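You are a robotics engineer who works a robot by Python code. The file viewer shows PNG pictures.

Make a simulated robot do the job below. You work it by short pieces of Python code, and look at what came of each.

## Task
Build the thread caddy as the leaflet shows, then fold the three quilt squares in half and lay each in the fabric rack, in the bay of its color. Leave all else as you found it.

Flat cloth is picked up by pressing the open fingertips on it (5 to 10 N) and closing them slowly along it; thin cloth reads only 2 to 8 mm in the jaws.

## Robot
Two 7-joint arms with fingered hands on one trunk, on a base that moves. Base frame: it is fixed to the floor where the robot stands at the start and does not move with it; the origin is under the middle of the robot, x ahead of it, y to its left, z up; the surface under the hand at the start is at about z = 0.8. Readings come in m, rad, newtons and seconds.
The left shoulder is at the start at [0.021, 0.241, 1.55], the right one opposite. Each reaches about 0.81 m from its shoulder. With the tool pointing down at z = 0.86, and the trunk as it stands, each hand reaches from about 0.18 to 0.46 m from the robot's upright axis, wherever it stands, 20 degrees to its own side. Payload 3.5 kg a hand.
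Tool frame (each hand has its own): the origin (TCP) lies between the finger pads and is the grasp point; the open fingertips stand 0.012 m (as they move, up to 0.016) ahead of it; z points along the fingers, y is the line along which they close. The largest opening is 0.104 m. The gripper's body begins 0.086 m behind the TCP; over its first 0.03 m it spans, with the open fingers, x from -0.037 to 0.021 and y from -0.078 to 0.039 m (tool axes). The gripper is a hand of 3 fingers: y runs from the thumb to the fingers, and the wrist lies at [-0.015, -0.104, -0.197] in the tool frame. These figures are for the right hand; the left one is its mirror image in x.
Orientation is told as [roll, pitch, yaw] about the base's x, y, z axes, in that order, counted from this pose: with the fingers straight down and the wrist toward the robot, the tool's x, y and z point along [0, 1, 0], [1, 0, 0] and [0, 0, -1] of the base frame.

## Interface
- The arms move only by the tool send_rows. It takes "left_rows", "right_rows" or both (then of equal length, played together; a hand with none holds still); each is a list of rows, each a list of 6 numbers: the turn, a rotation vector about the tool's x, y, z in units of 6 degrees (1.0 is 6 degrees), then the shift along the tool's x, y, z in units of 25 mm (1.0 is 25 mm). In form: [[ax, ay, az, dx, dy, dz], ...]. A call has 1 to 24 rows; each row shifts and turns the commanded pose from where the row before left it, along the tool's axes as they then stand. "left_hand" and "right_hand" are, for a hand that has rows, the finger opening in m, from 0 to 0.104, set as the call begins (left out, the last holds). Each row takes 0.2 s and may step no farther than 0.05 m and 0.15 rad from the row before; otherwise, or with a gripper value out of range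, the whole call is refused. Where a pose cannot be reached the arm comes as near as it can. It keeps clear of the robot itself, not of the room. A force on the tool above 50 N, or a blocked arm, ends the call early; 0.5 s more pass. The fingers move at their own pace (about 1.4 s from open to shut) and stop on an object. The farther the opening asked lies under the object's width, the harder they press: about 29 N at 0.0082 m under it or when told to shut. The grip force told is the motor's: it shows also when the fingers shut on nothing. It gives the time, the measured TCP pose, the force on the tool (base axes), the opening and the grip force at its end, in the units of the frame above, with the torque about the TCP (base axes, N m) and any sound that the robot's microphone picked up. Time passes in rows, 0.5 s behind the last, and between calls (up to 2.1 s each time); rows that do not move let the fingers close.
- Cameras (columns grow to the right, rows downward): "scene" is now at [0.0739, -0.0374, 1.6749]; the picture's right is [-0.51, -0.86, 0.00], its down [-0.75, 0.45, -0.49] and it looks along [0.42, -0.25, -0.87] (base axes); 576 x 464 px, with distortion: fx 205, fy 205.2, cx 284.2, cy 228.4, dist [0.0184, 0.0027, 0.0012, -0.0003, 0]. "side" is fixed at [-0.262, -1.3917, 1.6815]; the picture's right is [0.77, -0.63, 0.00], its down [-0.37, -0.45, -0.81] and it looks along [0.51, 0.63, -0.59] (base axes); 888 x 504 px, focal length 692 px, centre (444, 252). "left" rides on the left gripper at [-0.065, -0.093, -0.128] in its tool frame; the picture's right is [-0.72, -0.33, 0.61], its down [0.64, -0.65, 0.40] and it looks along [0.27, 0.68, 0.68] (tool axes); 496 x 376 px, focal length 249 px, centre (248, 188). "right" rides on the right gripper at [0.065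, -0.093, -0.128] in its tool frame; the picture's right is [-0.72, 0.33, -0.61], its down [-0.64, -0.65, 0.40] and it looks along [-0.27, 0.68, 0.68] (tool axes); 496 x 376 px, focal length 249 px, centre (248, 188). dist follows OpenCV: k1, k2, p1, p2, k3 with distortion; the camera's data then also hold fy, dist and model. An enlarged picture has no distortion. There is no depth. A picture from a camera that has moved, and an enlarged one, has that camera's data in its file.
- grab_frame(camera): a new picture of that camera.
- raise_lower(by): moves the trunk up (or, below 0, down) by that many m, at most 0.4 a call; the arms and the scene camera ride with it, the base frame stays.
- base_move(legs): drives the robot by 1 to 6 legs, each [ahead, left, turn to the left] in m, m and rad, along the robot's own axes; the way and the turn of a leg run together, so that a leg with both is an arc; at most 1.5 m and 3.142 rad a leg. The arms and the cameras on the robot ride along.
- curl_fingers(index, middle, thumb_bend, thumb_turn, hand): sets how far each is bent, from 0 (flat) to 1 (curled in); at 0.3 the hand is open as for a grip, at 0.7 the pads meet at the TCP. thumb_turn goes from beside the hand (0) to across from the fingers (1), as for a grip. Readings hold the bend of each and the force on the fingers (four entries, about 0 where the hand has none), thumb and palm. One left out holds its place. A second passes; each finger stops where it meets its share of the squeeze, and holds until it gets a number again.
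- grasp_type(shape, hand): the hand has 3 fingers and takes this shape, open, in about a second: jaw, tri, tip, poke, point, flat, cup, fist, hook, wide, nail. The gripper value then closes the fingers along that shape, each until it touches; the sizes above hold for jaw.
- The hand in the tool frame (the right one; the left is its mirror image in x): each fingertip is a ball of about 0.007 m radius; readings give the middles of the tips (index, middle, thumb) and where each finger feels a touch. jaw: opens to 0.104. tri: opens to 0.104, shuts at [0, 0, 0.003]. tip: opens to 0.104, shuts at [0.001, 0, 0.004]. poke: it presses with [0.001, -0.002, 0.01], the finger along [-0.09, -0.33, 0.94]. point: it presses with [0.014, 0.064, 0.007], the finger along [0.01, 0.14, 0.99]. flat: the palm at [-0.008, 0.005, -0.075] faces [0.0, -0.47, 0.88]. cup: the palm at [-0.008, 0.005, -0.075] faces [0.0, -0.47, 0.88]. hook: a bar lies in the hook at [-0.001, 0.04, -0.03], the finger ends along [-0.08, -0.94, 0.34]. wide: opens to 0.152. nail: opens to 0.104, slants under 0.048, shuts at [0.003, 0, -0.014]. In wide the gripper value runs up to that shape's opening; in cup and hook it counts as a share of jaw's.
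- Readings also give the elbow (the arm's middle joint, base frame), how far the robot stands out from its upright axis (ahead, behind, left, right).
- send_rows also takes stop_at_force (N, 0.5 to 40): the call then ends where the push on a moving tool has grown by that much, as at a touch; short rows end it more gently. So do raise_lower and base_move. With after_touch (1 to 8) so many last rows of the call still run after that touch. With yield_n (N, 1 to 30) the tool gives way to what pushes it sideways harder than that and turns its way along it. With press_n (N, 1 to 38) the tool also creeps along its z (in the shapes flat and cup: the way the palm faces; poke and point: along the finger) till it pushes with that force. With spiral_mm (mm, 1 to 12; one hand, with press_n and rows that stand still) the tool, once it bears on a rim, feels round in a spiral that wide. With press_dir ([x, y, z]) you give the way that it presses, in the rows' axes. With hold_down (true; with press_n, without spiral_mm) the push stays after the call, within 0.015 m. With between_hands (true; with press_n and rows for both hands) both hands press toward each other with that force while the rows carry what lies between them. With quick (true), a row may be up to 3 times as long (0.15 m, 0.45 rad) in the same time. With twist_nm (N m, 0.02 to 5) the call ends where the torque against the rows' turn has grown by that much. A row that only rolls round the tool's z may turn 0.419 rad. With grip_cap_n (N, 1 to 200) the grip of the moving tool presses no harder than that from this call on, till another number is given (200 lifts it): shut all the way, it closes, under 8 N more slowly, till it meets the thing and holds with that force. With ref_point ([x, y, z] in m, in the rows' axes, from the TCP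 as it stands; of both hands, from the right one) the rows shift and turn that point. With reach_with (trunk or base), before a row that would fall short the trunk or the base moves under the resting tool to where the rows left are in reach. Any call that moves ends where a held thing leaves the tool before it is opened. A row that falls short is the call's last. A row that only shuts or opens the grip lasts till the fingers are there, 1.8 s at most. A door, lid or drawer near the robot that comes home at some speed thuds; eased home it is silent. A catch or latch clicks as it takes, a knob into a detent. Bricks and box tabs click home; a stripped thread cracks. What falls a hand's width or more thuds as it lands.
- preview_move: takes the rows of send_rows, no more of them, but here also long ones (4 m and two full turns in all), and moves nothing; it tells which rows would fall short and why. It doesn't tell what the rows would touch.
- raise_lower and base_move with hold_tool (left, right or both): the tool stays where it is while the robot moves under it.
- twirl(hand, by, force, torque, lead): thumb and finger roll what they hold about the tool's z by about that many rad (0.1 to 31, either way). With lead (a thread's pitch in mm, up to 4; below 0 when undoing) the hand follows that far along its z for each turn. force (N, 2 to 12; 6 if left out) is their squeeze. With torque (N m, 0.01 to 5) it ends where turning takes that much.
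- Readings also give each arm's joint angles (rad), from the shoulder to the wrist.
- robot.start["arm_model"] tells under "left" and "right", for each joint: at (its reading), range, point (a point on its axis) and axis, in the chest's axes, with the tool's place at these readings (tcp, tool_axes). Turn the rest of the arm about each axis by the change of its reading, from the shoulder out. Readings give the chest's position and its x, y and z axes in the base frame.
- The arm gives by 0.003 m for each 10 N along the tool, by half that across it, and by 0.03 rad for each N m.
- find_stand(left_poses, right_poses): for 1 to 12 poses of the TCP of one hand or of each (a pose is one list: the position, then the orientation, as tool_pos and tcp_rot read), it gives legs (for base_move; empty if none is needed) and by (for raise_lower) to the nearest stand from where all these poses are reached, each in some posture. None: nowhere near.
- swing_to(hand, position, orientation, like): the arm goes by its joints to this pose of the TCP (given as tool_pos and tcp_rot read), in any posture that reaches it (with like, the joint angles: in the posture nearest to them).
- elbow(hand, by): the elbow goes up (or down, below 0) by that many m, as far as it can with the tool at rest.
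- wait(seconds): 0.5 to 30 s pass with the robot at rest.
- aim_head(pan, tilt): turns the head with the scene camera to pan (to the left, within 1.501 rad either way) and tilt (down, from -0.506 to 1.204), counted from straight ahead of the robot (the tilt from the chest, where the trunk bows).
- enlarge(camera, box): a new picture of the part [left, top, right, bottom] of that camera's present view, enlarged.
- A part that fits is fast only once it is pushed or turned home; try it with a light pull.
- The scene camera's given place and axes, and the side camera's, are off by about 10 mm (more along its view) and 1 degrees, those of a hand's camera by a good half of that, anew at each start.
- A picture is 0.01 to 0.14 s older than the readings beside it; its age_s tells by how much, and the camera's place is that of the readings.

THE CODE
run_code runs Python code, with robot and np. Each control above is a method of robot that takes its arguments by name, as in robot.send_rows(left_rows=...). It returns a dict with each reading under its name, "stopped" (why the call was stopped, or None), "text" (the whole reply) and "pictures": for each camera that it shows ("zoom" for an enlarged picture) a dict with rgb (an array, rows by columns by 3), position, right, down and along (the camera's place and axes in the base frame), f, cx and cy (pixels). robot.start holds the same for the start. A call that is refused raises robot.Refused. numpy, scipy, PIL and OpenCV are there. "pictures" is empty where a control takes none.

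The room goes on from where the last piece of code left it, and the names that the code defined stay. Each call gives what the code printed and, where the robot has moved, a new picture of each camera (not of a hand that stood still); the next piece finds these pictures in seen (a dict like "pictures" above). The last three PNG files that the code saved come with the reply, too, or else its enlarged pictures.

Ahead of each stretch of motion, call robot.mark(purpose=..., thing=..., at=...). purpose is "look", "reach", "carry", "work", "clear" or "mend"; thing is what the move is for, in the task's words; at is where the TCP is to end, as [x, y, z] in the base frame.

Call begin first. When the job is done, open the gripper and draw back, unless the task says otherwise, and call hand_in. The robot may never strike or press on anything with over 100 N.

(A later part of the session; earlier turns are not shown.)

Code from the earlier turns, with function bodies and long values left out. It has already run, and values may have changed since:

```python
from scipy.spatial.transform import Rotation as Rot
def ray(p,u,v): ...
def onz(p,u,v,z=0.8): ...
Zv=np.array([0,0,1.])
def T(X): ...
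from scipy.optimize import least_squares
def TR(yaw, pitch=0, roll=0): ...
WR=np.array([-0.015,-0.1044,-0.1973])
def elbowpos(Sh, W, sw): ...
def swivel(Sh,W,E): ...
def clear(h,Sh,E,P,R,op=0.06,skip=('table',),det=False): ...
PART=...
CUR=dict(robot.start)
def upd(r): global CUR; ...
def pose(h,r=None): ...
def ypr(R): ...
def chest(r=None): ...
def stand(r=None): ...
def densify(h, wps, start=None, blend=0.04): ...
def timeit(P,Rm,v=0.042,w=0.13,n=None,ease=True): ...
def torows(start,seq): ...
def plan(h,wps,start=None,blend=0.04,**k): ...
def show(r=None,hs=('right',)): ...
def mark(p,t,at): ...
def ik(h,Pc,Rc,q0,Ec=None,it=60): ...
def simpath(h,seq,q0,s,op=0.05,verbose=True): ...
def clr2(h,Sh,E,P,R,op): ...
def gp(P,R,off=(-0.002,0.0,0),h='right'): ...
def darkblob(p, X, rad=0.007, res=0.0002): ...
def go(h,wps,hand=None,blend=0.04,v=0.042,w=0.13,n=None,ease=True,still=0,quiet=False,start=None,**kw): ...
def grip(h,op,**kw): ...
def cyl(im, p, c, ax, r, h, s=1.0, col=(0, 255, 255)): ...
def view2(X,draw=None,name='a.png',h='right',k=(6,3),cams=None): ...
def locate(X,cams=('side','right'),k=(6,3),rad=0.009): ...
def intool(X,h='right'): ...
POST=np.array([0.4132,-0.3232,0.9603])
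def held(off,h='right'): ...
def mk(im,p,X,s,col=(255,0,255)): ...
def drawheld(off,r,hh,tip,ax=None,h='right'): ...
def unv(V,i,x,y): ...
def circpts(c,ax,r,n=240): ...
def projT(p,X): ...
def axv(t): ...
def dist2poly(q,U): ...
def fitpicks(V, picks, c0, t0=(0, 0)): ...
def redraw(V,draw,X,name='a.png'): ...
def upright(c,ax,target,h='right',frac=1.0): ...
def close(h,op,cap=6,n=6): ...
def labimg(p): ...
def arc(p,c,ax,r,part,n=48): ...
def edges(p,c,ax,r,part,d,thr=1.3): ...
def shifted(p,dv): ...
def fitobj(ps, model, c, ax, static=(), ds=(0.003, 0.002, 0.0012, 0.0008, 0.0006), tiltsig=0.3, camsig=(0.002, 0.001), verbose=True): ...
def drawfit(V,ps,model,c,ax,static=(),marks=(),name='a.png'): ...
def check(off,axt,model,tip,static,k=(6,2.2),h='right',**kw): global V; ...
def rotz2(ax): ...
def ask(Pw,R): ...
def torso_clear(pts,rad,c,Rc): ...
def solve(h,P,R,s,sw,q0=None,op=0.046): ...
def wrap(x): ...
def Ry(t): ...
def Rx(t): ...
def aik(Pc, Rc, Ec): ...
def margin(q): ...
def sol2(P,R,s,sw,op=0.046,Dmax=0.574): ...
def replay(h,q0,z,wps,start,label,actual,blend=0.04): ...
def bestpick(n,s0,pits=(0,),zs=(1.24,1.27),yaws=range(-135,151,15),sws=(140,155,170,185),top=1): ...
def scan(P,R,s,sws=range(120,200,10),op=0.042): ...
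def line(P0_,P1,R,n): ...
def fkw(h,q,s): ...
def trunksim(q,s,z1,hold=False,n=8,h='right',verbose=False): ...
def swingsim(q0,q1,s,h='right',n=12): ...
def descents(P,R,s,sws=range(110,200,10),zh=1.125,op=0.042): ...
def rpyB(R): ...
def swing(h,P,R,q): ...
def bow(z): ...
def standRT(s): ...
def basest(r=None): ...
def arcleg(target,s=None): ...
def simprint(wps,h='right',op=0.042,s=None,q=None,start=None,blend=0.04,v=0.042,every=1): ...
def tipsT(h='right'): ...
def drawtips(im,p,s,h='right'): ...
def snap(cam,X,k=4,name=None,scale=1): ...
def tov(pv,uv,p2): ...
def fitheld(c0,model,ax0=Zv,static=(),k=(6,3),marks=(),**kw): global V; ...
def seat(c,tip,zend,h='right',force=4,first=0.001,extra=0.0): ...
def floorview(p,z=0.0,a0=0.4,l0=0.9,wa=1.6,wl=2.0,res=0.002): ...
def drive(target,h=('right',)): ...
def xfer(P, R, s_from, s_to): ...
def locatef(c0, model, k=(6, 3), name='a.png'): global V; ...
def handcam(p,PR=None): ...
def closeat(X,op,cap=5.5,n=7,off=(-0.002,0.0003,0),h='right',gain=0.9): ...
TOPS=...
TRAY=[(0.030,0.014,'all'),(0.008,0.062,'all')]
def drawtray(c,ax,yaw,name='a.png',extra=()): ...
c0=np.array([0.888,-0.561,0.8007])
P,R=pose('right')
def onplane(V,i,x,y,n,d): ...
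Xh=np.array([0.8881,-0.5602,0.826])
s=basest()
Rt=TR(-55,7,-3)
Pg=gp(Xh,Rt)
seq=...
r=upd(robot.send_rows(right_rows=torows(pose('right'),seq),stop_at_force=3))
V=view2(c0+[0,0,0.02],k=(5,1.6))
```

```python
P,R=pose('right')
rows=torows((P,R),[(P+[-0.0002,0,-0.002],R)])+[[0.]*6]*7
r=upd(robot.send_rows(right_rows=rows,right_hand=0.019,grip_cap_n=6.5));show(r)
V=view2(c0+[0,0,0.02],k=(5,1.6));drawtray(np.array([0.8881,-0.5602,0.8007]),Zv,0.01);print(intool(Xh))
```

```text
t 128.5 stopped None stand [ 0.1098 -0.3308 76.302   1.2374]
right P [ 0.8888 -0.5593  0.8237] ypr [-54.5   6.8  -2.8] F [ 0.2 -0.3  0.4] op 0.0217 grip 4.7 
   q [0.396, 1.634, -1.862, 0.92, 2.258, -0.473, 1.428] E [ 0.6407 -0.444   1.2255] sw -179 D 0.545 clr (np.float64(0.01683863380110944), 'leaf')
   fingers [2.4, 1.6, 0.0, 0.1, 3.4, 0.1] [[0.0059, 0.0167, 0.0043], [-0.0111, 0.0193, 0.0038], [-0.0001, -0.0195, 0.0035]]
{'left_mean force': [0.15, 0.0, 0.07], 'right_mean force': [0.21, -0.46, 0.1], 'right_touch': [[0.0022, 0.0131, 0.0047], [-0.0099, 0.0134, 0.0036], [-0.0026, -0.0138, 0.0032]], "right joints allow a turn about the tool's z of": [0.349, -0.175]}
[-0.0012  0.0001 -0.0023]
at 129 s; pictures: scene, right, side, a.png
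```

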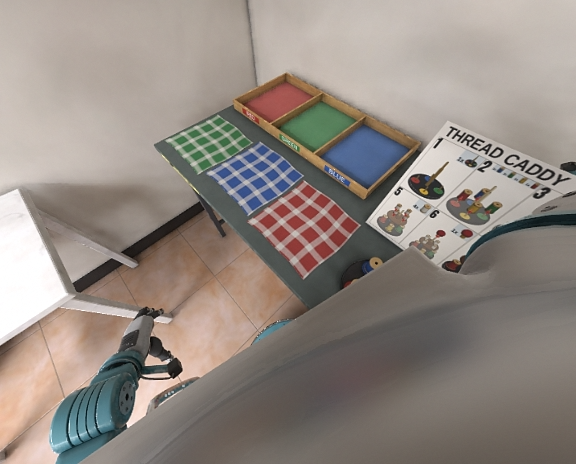

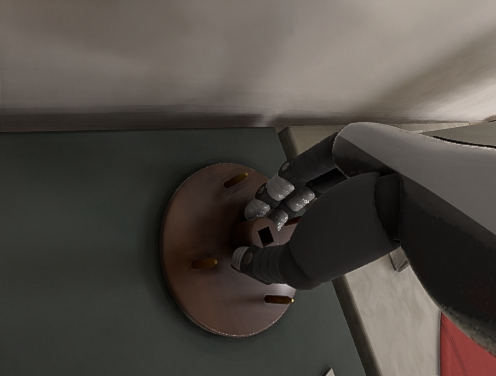

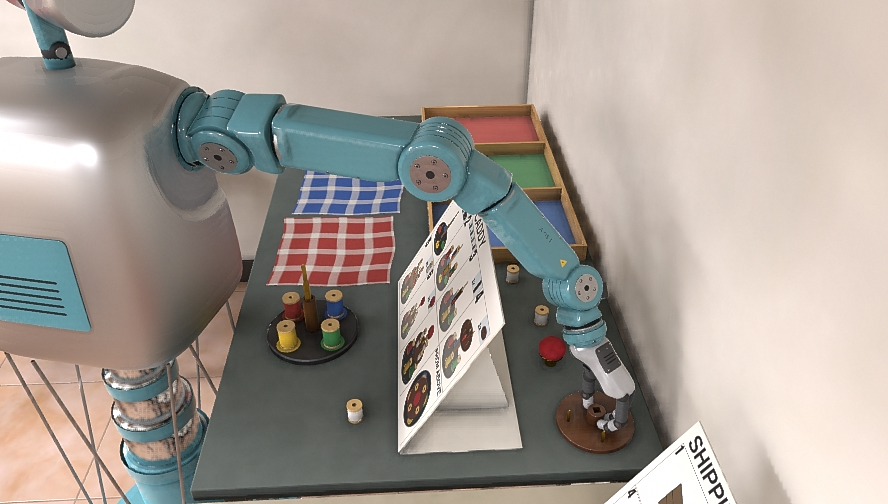

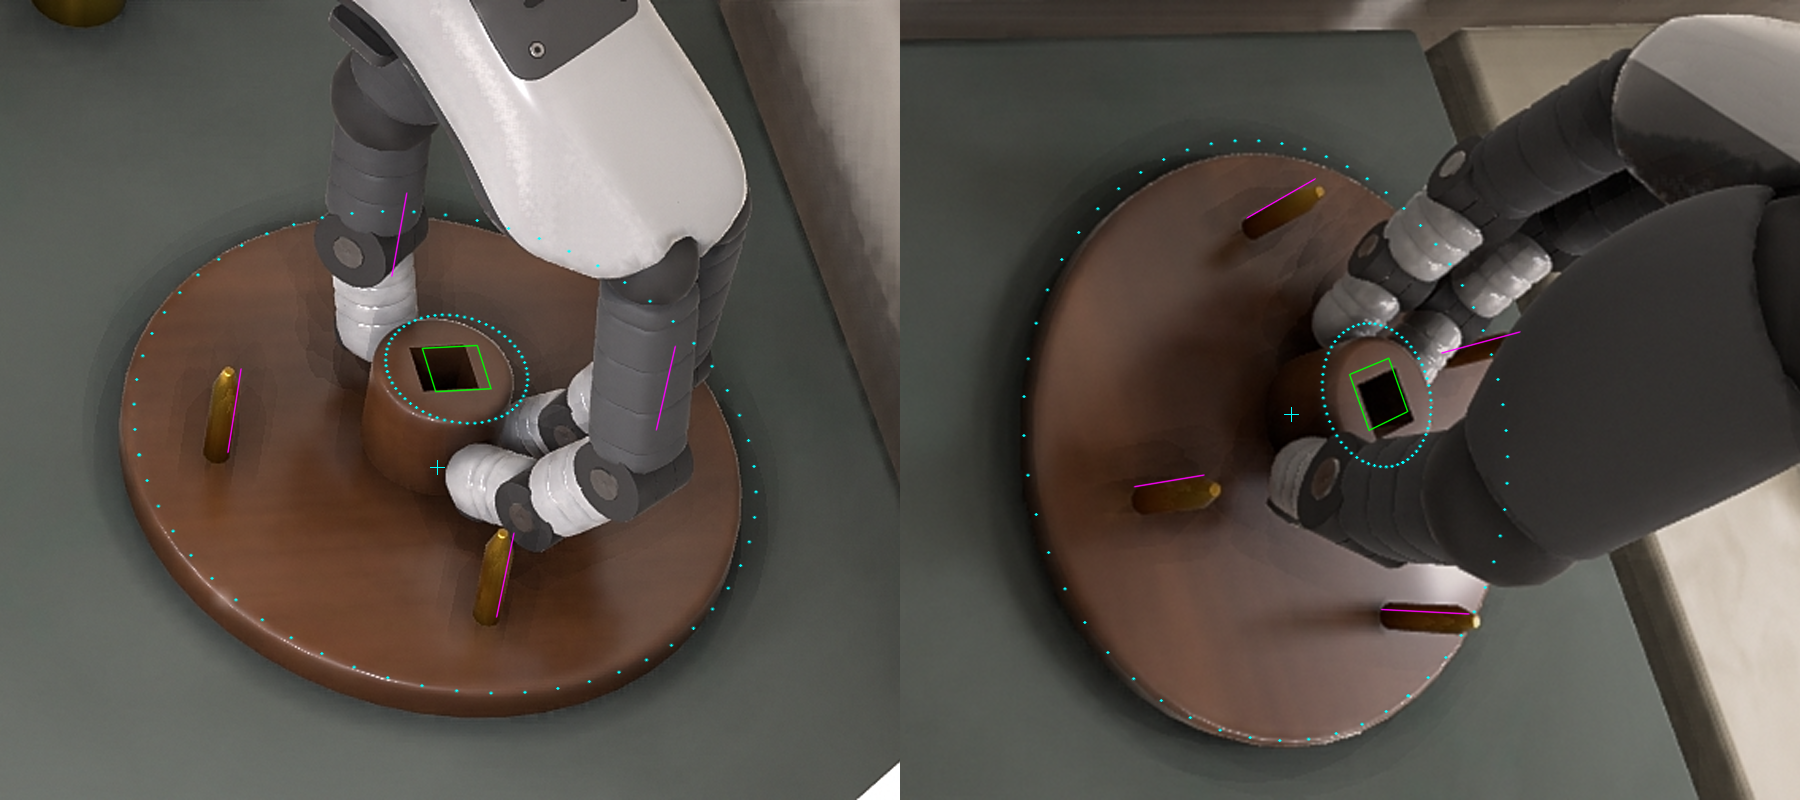

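```python
P,R=pose('right')
mark('carry','upper tray',[POST[0],POST[1],0.908])
seq,rows,q=simprint([(P+[0,0,0.06],R),([0.875,-0.555,1.128],R)],op=0.022,v=0.036,every=2)
go('right',[(P+[0,0,0.06],R),([0.875,-0.555,1.128],R)],v=0.036,still=2)
```

```text
[ 0.889 -0.559  0.84 ] [-55.   7.  -3.] [ 0.4   1.69 -1.83  0.98  2.2  -0.49  1.46] e0.000 sw177 0.028 leaf torso 0.33
[ 0.888 -0.559  0.901] [-55.   7.  -3.] [ 0.41  1.88 -1.74  1.13  2.09 -0.56  1.48] e0.000 sw171 0.069 leaf torso 0.32
[ 0.884 -0.558  0.966] [-55.   7.  -3.] [ 0.4   2.05 -1.66  1.25  2.08 -0.64  1.44] e0.000 sw167 0.074 wall torso 0.31
[ 0.88  -0.557  1.031] [-55.   7.  -3.] [ 0.41  2.2  -1.59  1.3   2.1  -0.75  1.36] e0.000 sw163 0.077 wall torso 0.30
[ 0.877 -0.556  1.096] [-55.   7.  -3.] [ 0.42  2.32 -1.52  1.29  2.14 -0.88  1.27] e0.000 sw159 0.081 wall torso 0.29
[ 0.875 -0.555  1.128] [-55.   7.  -3.] [ 0.43  2.37 -1.48  1.27  2.16 -0.95  1.22] e0.000 sw157 0.083 wall torso 0.29
t 131.2 stopped None stand [ 0.1101 -0.3297 76.3027  1.2374]
right P [ 0.8763 -0.555   1.1305] ypr [-54.6   7.   -3.1] F [ 0.7 -0.5 -1.4] op 0.0218 grip 6.4 
   q [0.41, 2.363, -1.482, 1.241, 2.19, -0.962, 1.194] E [ 0.5601 -0.4805  1.4215] sw 157 D 0.505 clr (np.float64(0.08112761924847657), 'wall')
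   fingers [3.7, 1.9, 0.1, 0.0, 5.0, 0.0] [[0.0062, 0.0162, 0.0045], [-0.0119, 0.0189, 0.0044], [-0.0001, -0.0195, 0.0035]]
{'left_mean force': [-0.01, -0.15, -0.12], 'right_mean force': [0.09, -0.39, -0.33], 'right_touch': [[0.003, 0.0127, 0.0049], [-0.0109, 0.0128, 0.0041], [-0.0022, -0.0127, 0.0017]], "right joints allow a turn about the tool's z of": [0.873, -1.745]}
   miss mm [ 1.3 -0.   2.5]
at 131 s; pictures: scene, right, side
```

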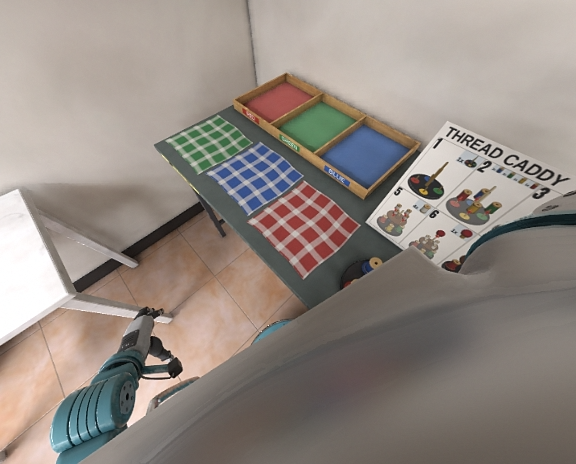

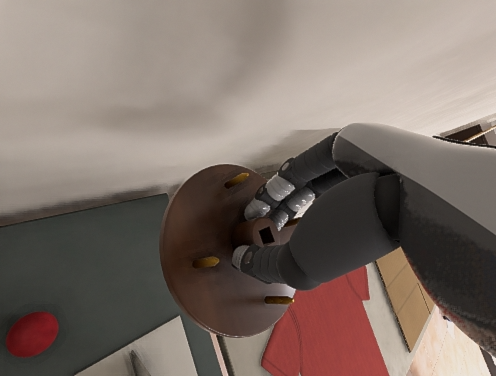

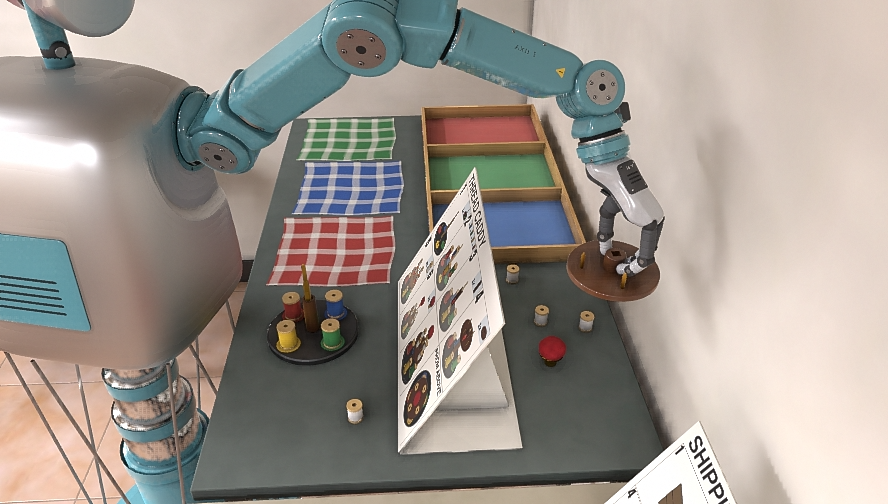

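```python
drive((-0.30,-0.355,79))
P,R=pose('right')
V=view2(P-[0,0,0.01],k=(5,1.6))
```

```text
t 134.0 stopped None stand [-0.2866 -0.3187 78.6205  1.2366]
right P [ 0.4895 -0.5126  1.1288] ypr [-52.4   7.   -3.1] F [ 0.5  0.5 -1.3] op 0.0214 grip 5.9 
   q [0.41, 2.363, -1.485, 1.241, 2.189, -0.96, 1.194] E [ 0.1702 -0.4509  1.4222] sw 158 D 0.506 clr (np.float64(0.20710071440420114), 'leaf')
   fingers [3.9, 2.8, 0.1, 0.0, 5.4, 0.1] [[0.0062, 0.0162, 0.0045], [-0.0106, 0.0191, 0.0038], [-0.0001, -0.0195, 0.0035]]
{'right_touch': [[0.0024, 0.0127, 0.0038], [-0.0092, 0.0133, 0.0044], [-0.0019, -0.0134, 0.002]]}
   base [-0.2937 -0.3541 78.6205  1.2366]
at 134 s; pictures: scene, right, left, side, a.png
```

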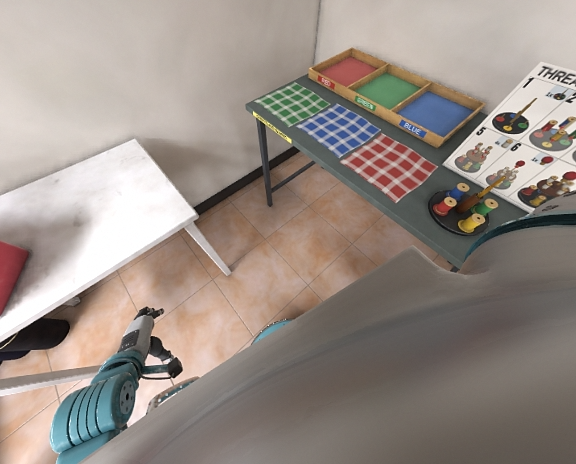

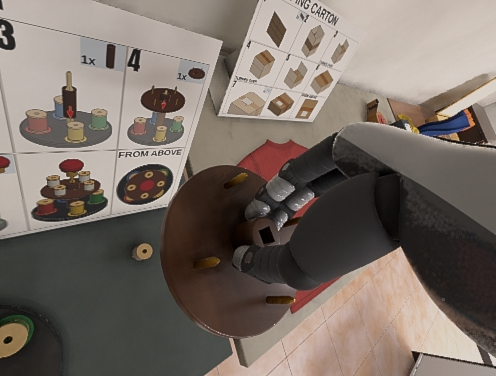

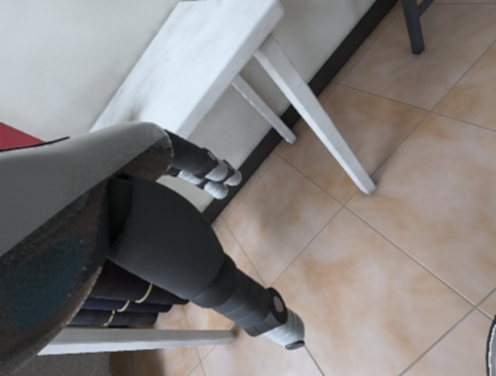

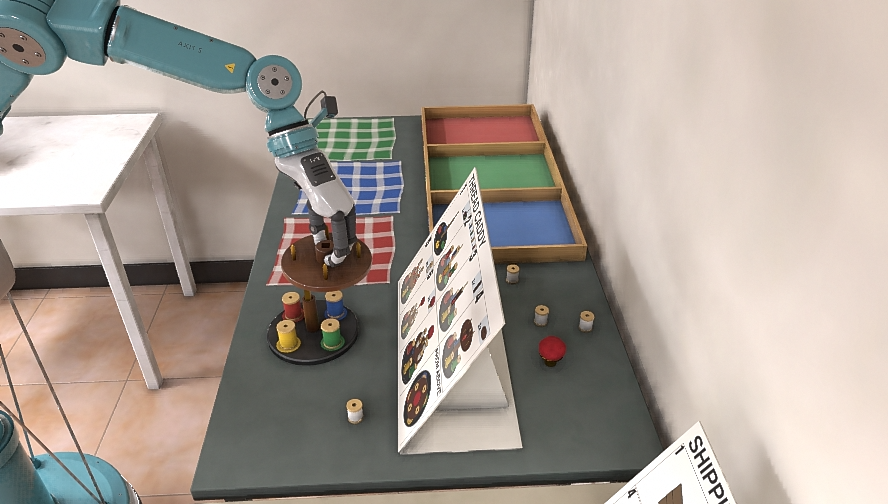

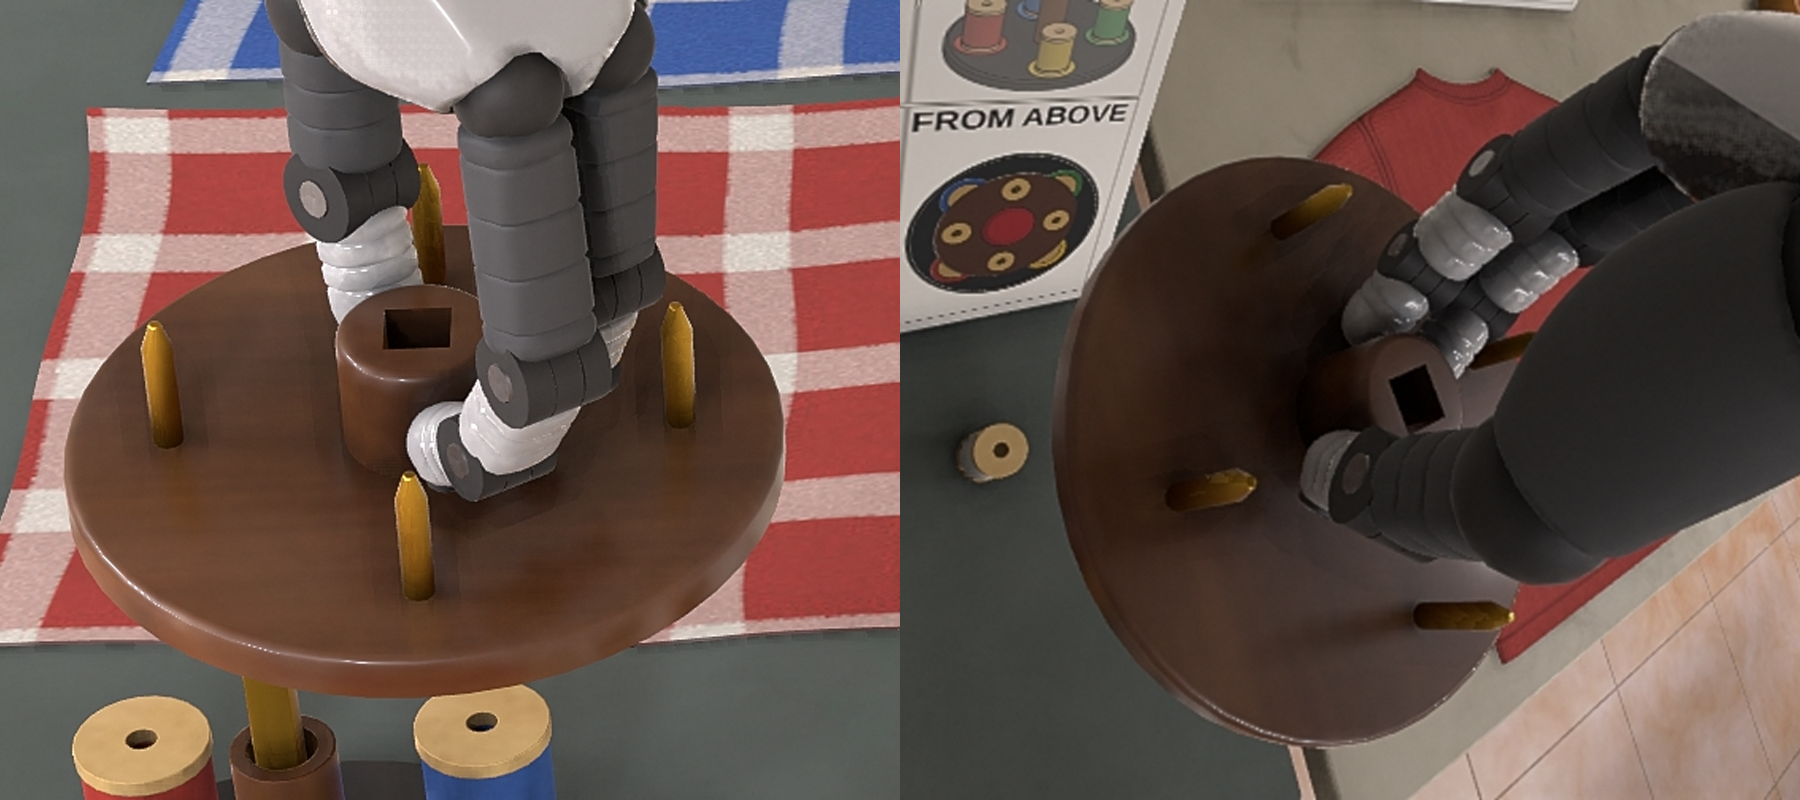

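```python
hq=0.0056
TP={'+a':(0.044,0,0.0335),'-a':(-0.044,0,0.0335),'+l':(0,0.044,0.0335),'-l':(0,-0.044,0.0335),'++':(hq,hq,0.03),'+-':(hq,-hq,0.03),'-+':(-hq,hq,0.03),'--':(-hq,-hq,0.03),
    'b+a':(0.044,0,0.008),'b-a':(-0.044,0,0.008),'b+l':(0,0.044,0.008),'b-l':(0,-0.044,0.008)}
def fit6(V,picks,c0,R0m=np.eye(3),prior=0.0):
    def f(x):
        Rm=Rot.from_rotvec(x[3:]).as_matrix()@R0m;r=[]
        for i,k,xy in picks:
            p=V[i][0];U,z=projT(p,x[:3]+Rm@np.array(TP[k]));r+=list((U[0]-unv(V,i,*xy))*z[0]/p['f'])
        return np.array(r+list((x[:3]-c0)*prior))*1e3
    s=least_squares(f,np.concatenate([c0,[0,0,0]]),x_scale=[1e-3]*3+[0.02]*3)
    Rm=Rot.from_rotvec(s.x[3:]).as_matrix()@R0m;print('res',np.round(s.fun,1));print('  foot',s.x[:3],'tilt',np.degrees(Rm[:2,2]).round(1),'yaw',round(np.degrees(np.arctan2(Rm[1,0],Rm[0,0])),1),'in tool',intool(s.x[:3]),'hub@grip',intool(s.x[:3]+Rm[:,2]*0.02))
    return s.x[:3],Rm
ps=[(0,'-a',(154,325)),(0,'-l',(409,476)),(0,'+a',(675,305)),(0,'-+',(386,309)),(0,'++',(451,308)),(0,'+-',(449,347)),(0,'--',(383,348)),(0,'b-a',(167,438)),(0,'b-l',(418,591)),(0,'b+a',(680,419))]
ph=[(1,'+a',(1349,189)),(1,'+l',(1254,483)),(1,'-a',(1511,617)),(1,'+-',(1424,364)),(1,'++',(1389,378)),(1,'-+',(1411,432)),(1,'--',(1446,419))]
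cc=P-[0.003,0.002,0.023]
fit6(V,ps,cc,prior=0.1);fit6(V,ph,cc,prior=0.1);cT,RTr=fit6(V,ps+ph,cc)
offT=intool(cT);RinT=R.T@RTr
drawtray(cT,RTr[:,2],np.arctan2(RTr[1,0],RTr[0,0]))
```

```text
res [-0.1 -0.6 -0.1 -0.2 -0.  -0.3 -0.2  0.2 -0.1 -0.1  0.1  0.1 -0.   0.3  0.1  0.1  0.2  0.3  0.1  0.1 -0.2  0.2 -0. ]
  foot [ 0.4844 -0.5128  1.1055] tilt [ 2.3 -2. ] yaw 3.2 in tool [-0.0029 -0.0001  0.0236] hub@grip [-0.0037 -0.0015  0.0037]
res [ 0.3 -0.3  0.  -0.2  0.4 -0.2  0.2  0.  -0.2  0.5 -0.4  0.7 -0.2 -0.5 -0.1 -0.  -0.1]
  foot [ 0.4854 -0.5148  1.1051] tilt [ 2.  -2.1] yaw 3.2 in tool [-0.0033  0.0022  0.0238] hub@grip [-0.0043  0.0007  0.0039]
res [ 0.2 -0.6  0.1 -0.   0.4 -0.2  0.2  0.2  0.3 -0.   0.4  0.1  0.3  0.4  0.5  0.   0.4  0.5  0.5  0.2  0.4 -0.2 -0.1  0.1  0.8  0.7  0.4  0.4  0.
  0.8 -0.2  1.1  0.1 -0.  -0.   0.   0. ]
  foot [ 0.4849 -0.5139  1.1063] tilt [ 2.2 -2.1] yaw 3.0 in tool [-0.0032  0.001   0.0227] hub@grip [-0.0041 -0.0004  0.0028]
at 134 s; pictures: a.png
```

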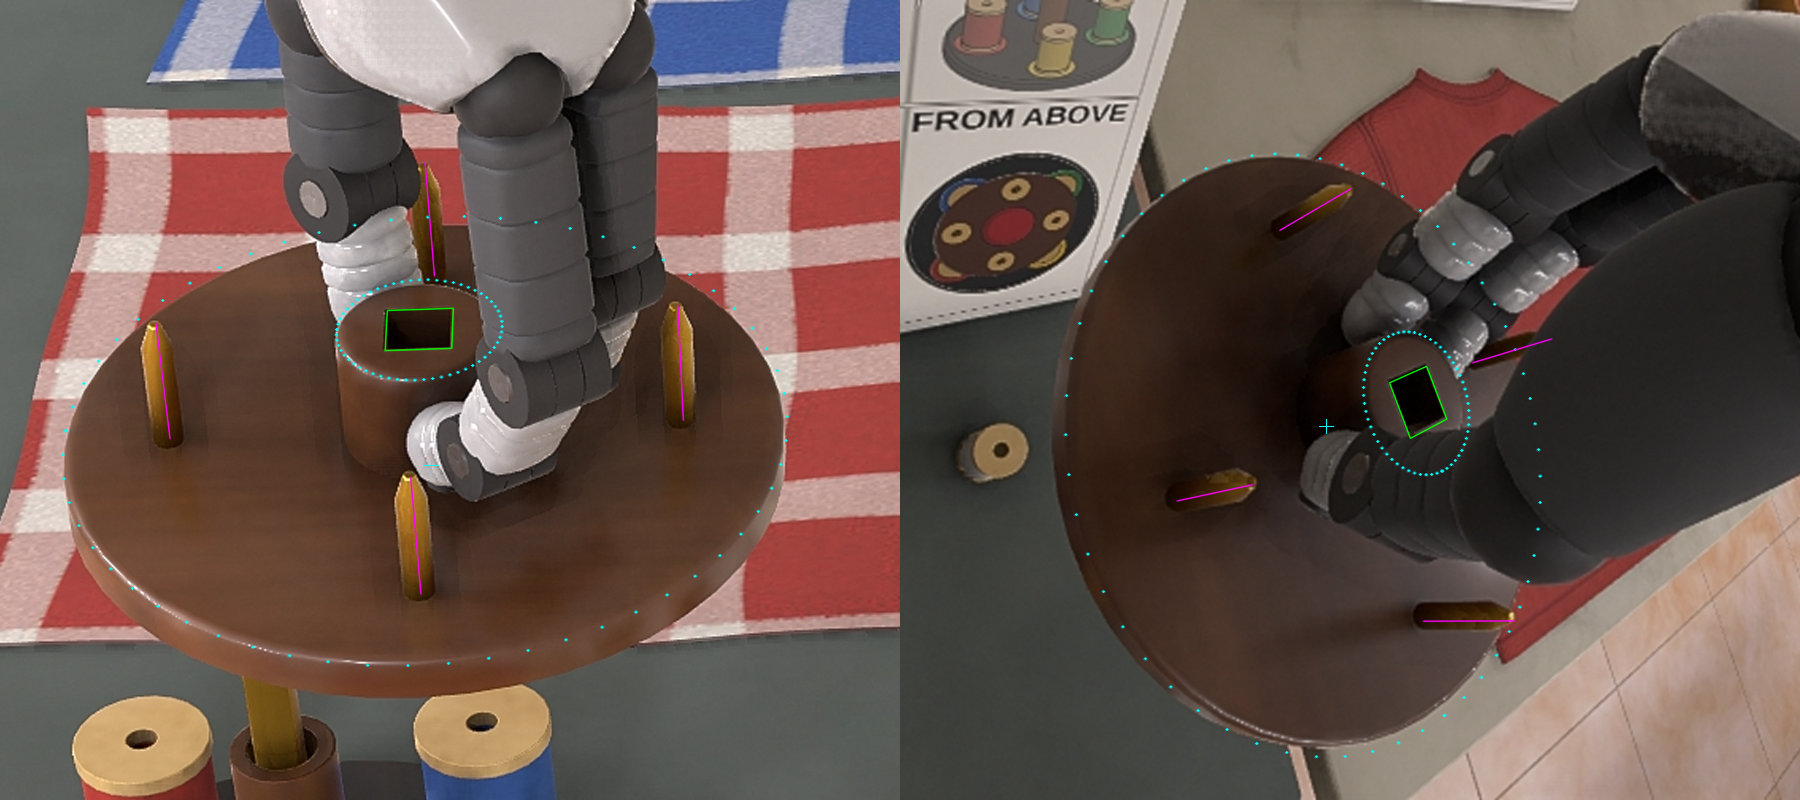

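```python
Rp=RinT.T.copy();Pp=POST+[0,0,0.007]-Rp@offT;print(Pp,ypr(Rp))
wps=[(Pp+[0.004,-0.012,0.05],Rp),(Pp,Rp)]
seq,rows,q=simprint(wps+[(Pp-[0,0,0.082],Rp)],op=0.022,v=0.034,every=2)
go('right',wps,v=0.034)
V=view2(POST-[0,0,0.01],k=(4,1.3))
P,R=pose('right');Rm=R@RinT;print(P+R@offT-POST,np.degrees(Rm[:2,2]),np.degrees(np.arctan2(Rm[1,0],Rm[0,0])))
drawtray(P+R@offT,Rm[:,2],np.arctan2(Rm[1,0],Rm[0,0]),extra=[POST,POST-[0,0,0.04],POST-[0,0,0.075]]+[t[0] for t in TOPS])
```

```text
[ 0.417  -0.3212  0.9899] [-55.2128   3.9455  -2.6123]
[ 0.484 -0.499  1.122] [-53.   7.  -3.] [ 0.37  2.38 -1.46  1.3   2.18 -0.93  1.26] e0.000 sw159 0.208 leaf torso 0.29
[ 0.464 -0.446  1.096] [-53.   6.  -3.] [ 0.22  2.41 -1.36  1.5   2.14 -0.85  1.49] e0.000 sw165 0.164 post torso 0.29
[ 0.443 -0.39   1.068] [-54.   5.  -3.] [ 0.05  2.43 -1.22  1.65  2.11 -0.8   1.73] e0.000 sw169 0.109 post torso 0.29
[ 0.422 -0.337  1.036] [-55.   4.  -3.] [-0.13  2.43 -1.04  1.73  2.08 -0.77  1.96] e0.000 sw173 0.066 post torso 0.29
[ 0.417 -0.321  0.974] [-55.   4.  -3.] [-0.32  2.33 -0.94  1.72  2.01 -0.68  2.13] e0.000 sw176 0.008 post torso 0.29
[ 0.417 -0.321  0.918] [-55.   4.  -3.] [-0.5   2.23 -0.83  1.66  1.92 -0.61  2.26] e0.000 sw178 0.004 post torso 0.30
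[ 0.417 -0.321  0.908] [-55.   4.  -3.] [-0.54  2.21 -0.81  1.65  1.91 -0.6   2.29] e0.000 sw179 0.004 post torso 0.30
t 137.0 stopped None stand [-0.2864 -0.319  78.6247  1.2371]
right P [ 0.4175 -0.3201  0.9902] ypr [-55.2   4.2  -2.9] F [ 0.7 -0.4 -1.2] op 0.0214 grip 6.7 
   q [-0.208, 2.325, -0.948, 1.721, 1.957, -0.764, 2.126] E [ 0.1994 -0.3214  1.4132] sw 171 D 0.422 clr (np.float64(0.020524717007813467), 'post')
   fingers [3.7, 2.8, 0.0, 0.1, 5.4, 0.1] [[0.0062, 0.0162, 0.0045], [-0.0106, 0.0191, 0.0038], [-0.0001, -0.0195, 0.0035]]
{'right_touch': [[0.0035, 0.0125, 0.0037], [-0.0099, 0.014, 0.0038], [-0.0021, -0.0136, 0.0016]], "right joints allow a turn about the tool's z of": [1.745, -3.491]}
   miss mm [0.5 1.1 0.3]
[0.0004 0.0011 0.0073] [ 0.3421 -0.051 ] 0.015987387833155557
at 137 s; pictures: scene, right, side, a.png
```

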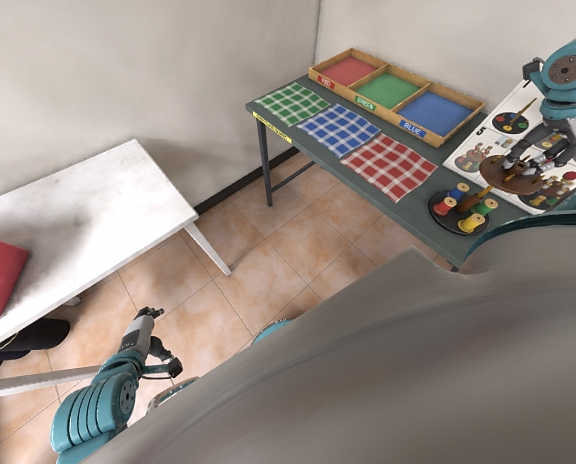

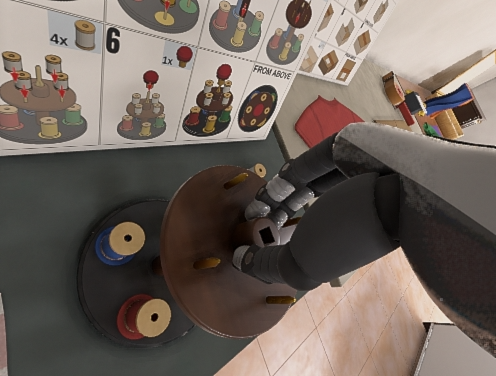

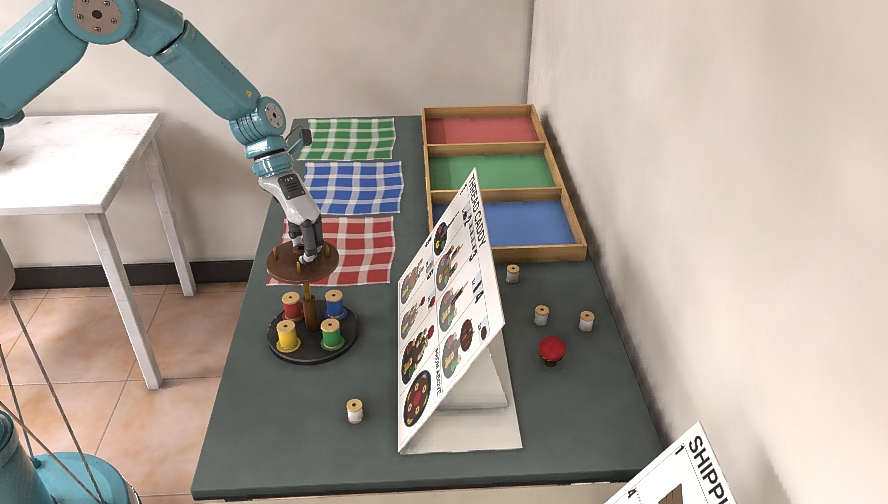

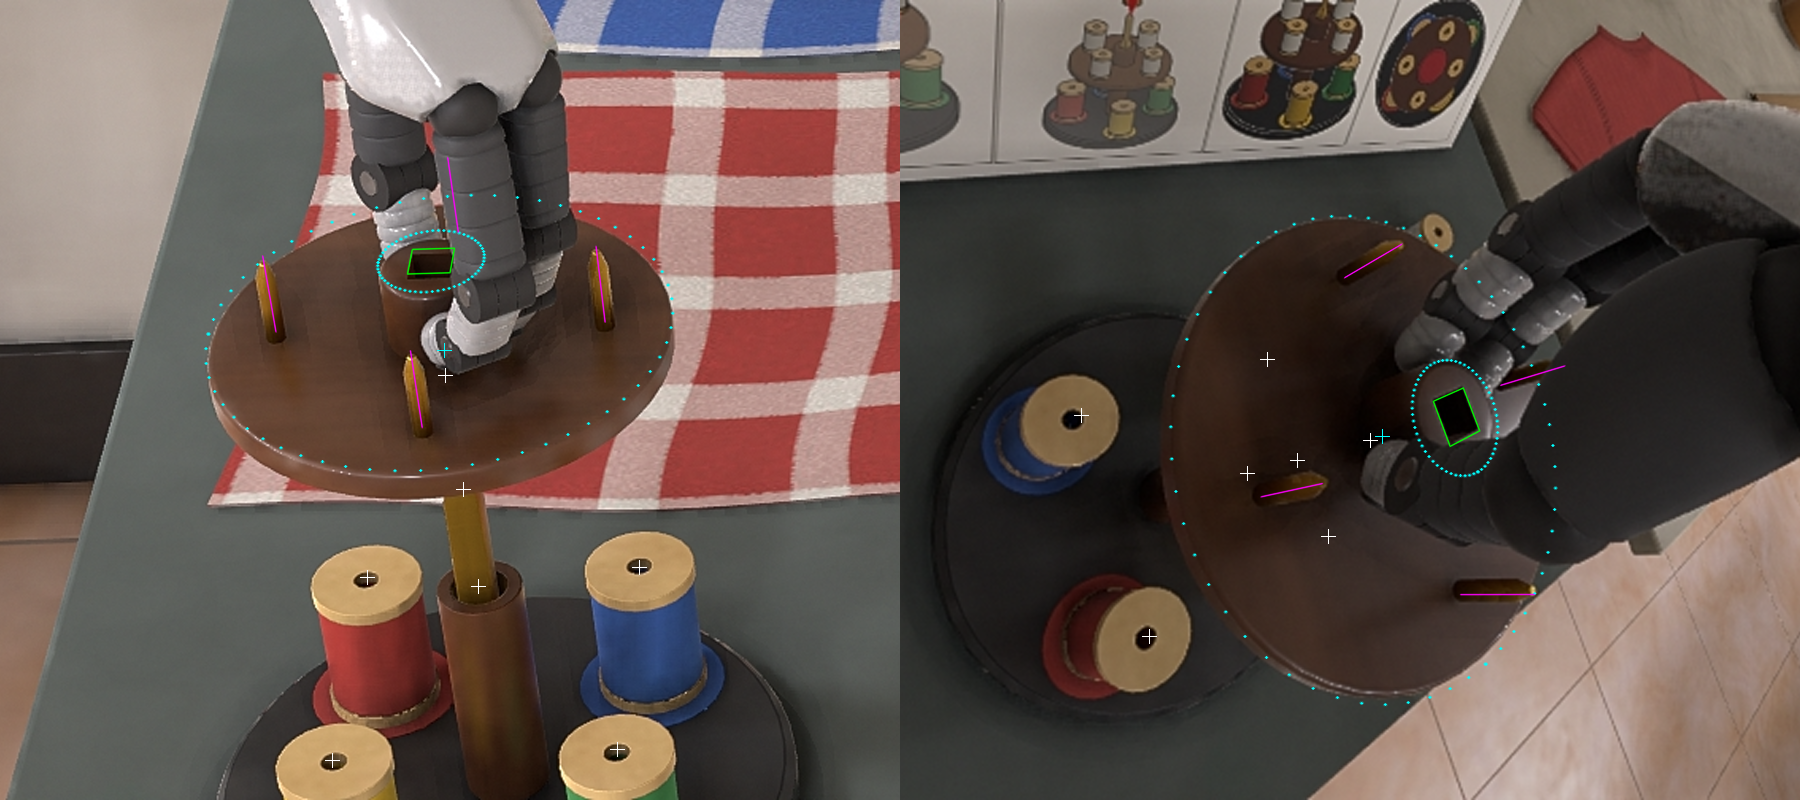

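```python
P,R=pose('right')
seq=[(P+[0.0001,0.0002,-dz],R) for dz in np.linspace(0,0.086,12)[1:]]
r=upd(robot.send_rows(right_rows=torows((P,R),seq),stop_at_force=4));show(r)
V=view2(POST-[0,0,0.06],k=(4,1.3))
P,R=pose('right');Rm=R@RinT;print(P+R@offT,np.degrees(Rm[:2,2]),np.degrees(np.arctan2(Rm[1,0],Rm[0,0])))
drawtray(np.array([POST[0],POST[1],0.885]),Zv,0,extra=[POST])
```

```text
t 140.9 stopped None stand [-0.2875 -0.3183 78.6208  1.2382]
right P [ 0.418  -0.319   0.9075] ypr [-55.2   4.1  -2.9] F [-0.7 -0.5  1.5] op 0.0214 grip 6.2 
   q [-0.459, 2.15, -0.791, 1.634, 1.817, -0.681, 2.314] E [ 0.2272 -0.3032  1.353 ] sw 173 D 0.44 clr (np.float64(0.003744487669946544), 'post')
   fingers [3.3, 3.0, 0.1, 0.0, 5.9, 0.0] [[0.0059, 0.0152, 0.004], [-0.0106, 0.0191, 0.0038], [-0.0001, -0.0195, 0.0035]]
{'right_touch': [[0.0027, 0.0111, 0.0042], [-0.0092, 0.0137, 0.0036], [-0.0026, -0.0127, 0.0031]], "right joints allow a turn about the tool's z of": [1.222, -2.967]}
[ 0.4141 -0.321   0.8849] [ 0.3094 -0.0036] 0.07301559120342638
at 141 s; pictures: scene, right, side, a.png
```

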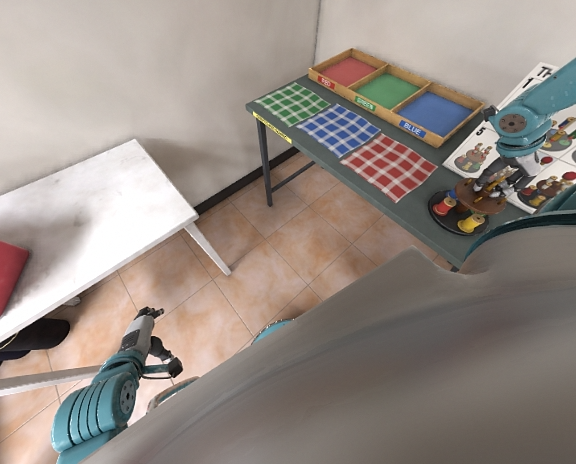

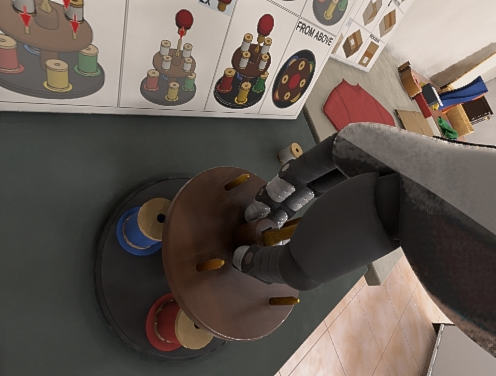

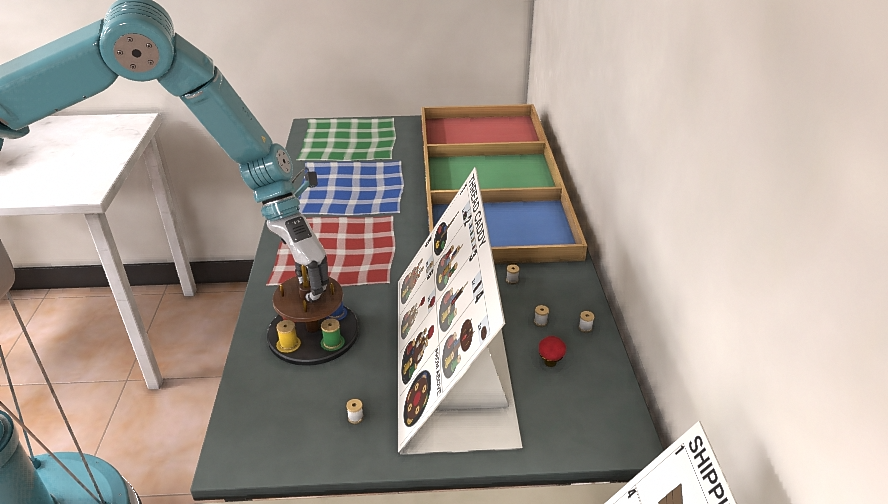

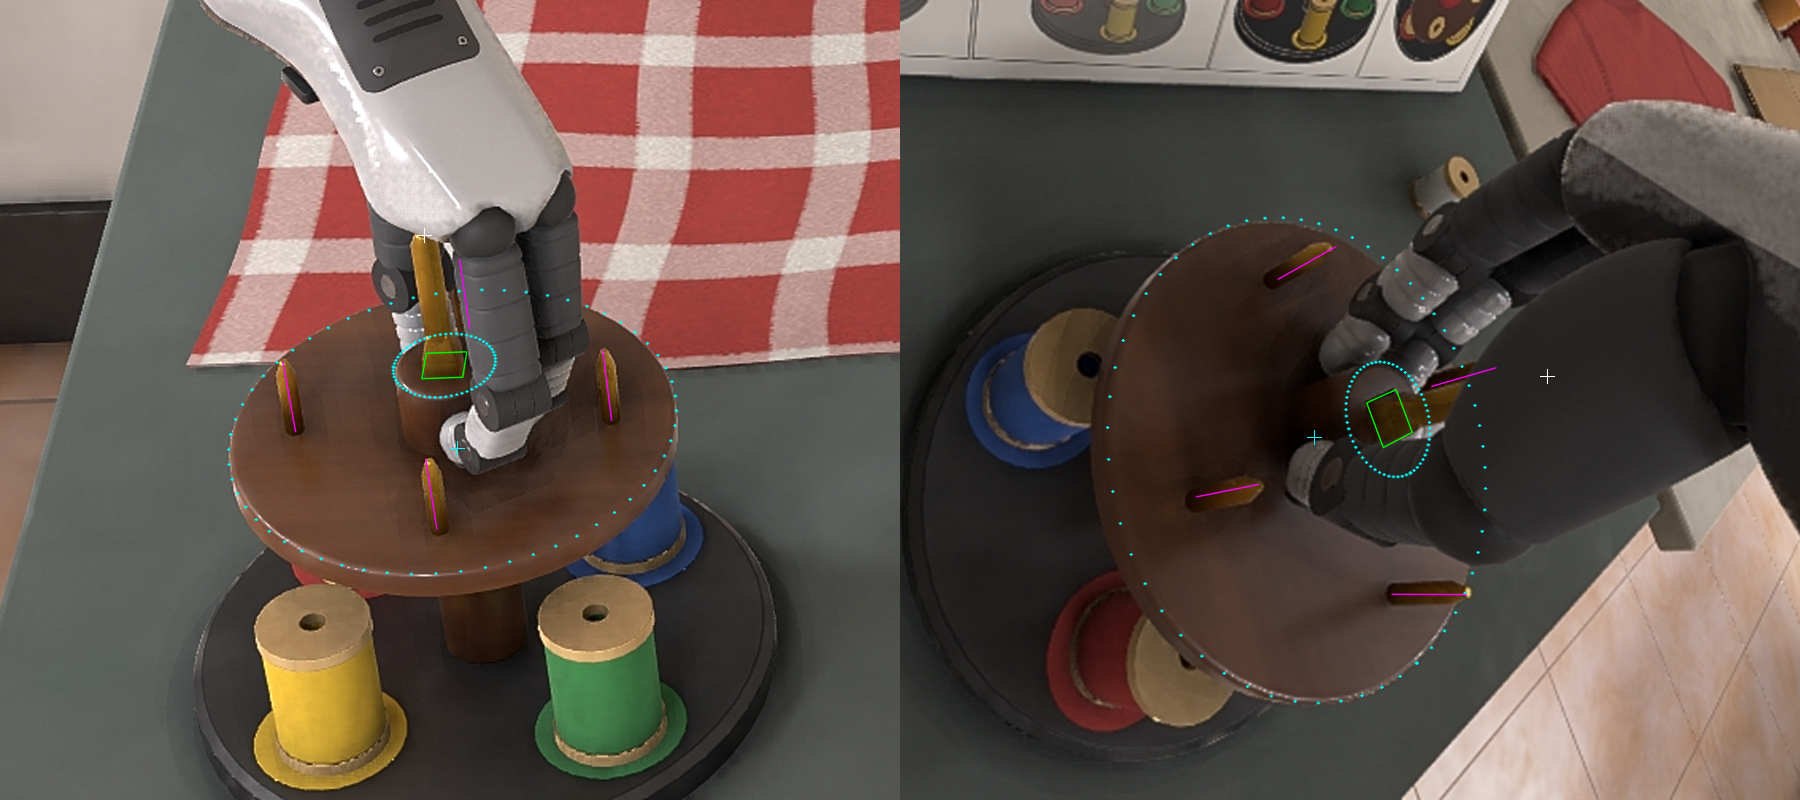

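```python
import itertools,time
t0=time.time()
def search(Pt,sls,hds,yaws,pits,sws=(150,165,180,195),a0=0.105,z=1.237):
    res=[]
    for sl,hd,yaw,pit,sw in itertools.product(sls,hds,yaws,pits,sws):
        s=(a0,sl,hd,z);R=TR(yaw,pit);c,Rc=standRT(s);Sh=c+Rc@[0.02,-0.2405,0];W=Pt+R@WR;D=np.linalg.norm(W-Sh)
        if D>0.565: continue
        E=elbowpos(Sh,W,sw);cl=clr2('right',Sh,E,Pt,R,0.04);res.append((round(float(cl[0]),3),cl[1],sl,hd,yaw,pit,sw,round(float(D),3)))
    res.sort(key=lambda r:-r[0]);return res
for n in('w1','w2','w3','cush'):
    Pt=np.array(PART[n])+[0,0,0.003];print(n)
    for nm,yaws in(('neg',(-45,-60,-75,-90,-105)),('pos',(60,75,90,105,120))):
        res=search(Pt,(-0.40,-0.34,-0.28,-0.22,-0.16,-0.1,-0.04),(72,79,86),yaws,(6,),sws=(165,180))
        seen_=set()
        for r_ in res:
            if r_[2] in seen_: continue
            seen_.add(r_[2]);print('  ',nm,r_)
print(time.time()-t0)
```

```text
w1
   neg (0.051, 'strut', -0.16, 86, -90, 6, 180, 0.483)
   neg (0.051, 'strut', -0.1, 72, -90, 6, 180, 0.481)
   neg (0.051, 'strut', -0.04, 72, -90, 6, 180, 0.483)
   neg (0.048, 'strut', -0.22, 79, -105, 6, 180, 0.512)
   neg (0.044, 'leaf', -0.28, 86, -105, 6, 180, 0.521)
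   neg (0.032, 'leaf', -0.34, 86, -90, 6, 180, 0.521)
   neg (0.019, 'leaf', -0.4, 86, -90, 6, 180, 0.547)
   pos (0.029, 'leaf', -0.28, 79, 120, 6, 180, 0.544)
   pos (0.029, 'leaf', -0.22, 72, 120, 6, 180, 0.545)
   pos (0.026, 'leaf', -0.34, 79, 120, 6, 165, 0.55)
   pos (0.026, 'leaf', -0.16, 72, 120, 6, 180, 0.549)
   pos (0.02, 'leaf', -0.4, 86, 105, 6, 165, 0.538)
   pos (0.018, 'leaf', -0.1, 72, 120, 6, 180, 0.56)
   pos (0.003, 'leaf', -0.04, 72, 90, 6, 180, 0.55)
w2
   neg (0.027, 'leaf', -0.22, 72, -105, 6, 180, 0.536)
   neg (0.026, 'leaf', -0.28, 79, -105, 6, 165, 0.536)
   neg (0.026, 'leaf', -0.16, 72, -105, 6, 180, 0.538)
   neg (0.024, 'leaf', -0.34, 86, -105, 6, 180, 0.542)
   neg (0.021, 'leaf', -0.1, 72, -105, 6, 180, 0.547)
   neg (0.019, 'leaf', -0.4, 86, -105, 6, 165, 0.553)
   neg (0.013, 'leaf', -0.04, 72, -105, 6, 180, 0.562)
   pos (0.029, 'leaf', -0.4, 79, 90, 6, 180, 0.542)
   pos (0.028, 'leaf', -0.34, 72, 90, 6, 180, 0.544)
   pos (0.024, 'leaf', -0.28, 72, 90, 6, 180, 0.552)
   pos (0.013, 'leaf', -0.22, 72, 75, 6, 180, 0.546)
   pos (-0.0, 'leaf', -0.16, 72, 60, 6, 180, 0.547)
w3
   neg (0.029, 'leaf', -0.28, 79, -60, 6, 180, 0.552)
   neg (0.027, 'leaf', -0.34, 79, -45, 6, 165, 0.54)
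   neg (0.027, 'leaf', -0.22, 72, -60, 6, 180, 0.554)
   neg (0.024, 'leaf', -0.4, 79, -45, 6, 165, 0.548)
   neg (0.022, 'leaf', -0.16, 72, -45, 6, 180, 0.55)
   neg (0.012, 'leaf', -0.1, 72, -45, 6, 180, 0.565)
cush
   neg (0.036, 'leaf', -0.34, 72, -105, 6, 180, 0.53)
   neg (0.036, 'leaf', -0.28, 72, -105, 6, 180, 0.531)
   neg (0.035, 'leaf', -0.4, 79, -105, 6, 165, 0.532)
   neg (0.032, 'leaf', -0.22, 72, -105, 6, 180, 0.539)
   neg (0.025, 'leaf', -0.16, 72, -105, 6, 180, 0.553)
   neg (0.012, 'leaf', -0.1, 72, -90, 6, 180, 0.554)
   neg (-0.013, 'leaf', -0.04, 72, -60, 6, 180, 0.558)
   pos (0.034, 'leaf', -0.4, 72, 90, 6, 180, 0.544)
   pos (0.027, 'leaf', -0.34, 72, 90, 6, 180, 0.556)
   pos (0.016, 'leaf', -0.28, 72, 75, 6, 180, 0.556)
   pos (0.001, 'leaf', -0.22, 72, 60, 6, 180, 0.561)
1.367809772491455
at 141 s; pictures: none, as the robot has not moved
```

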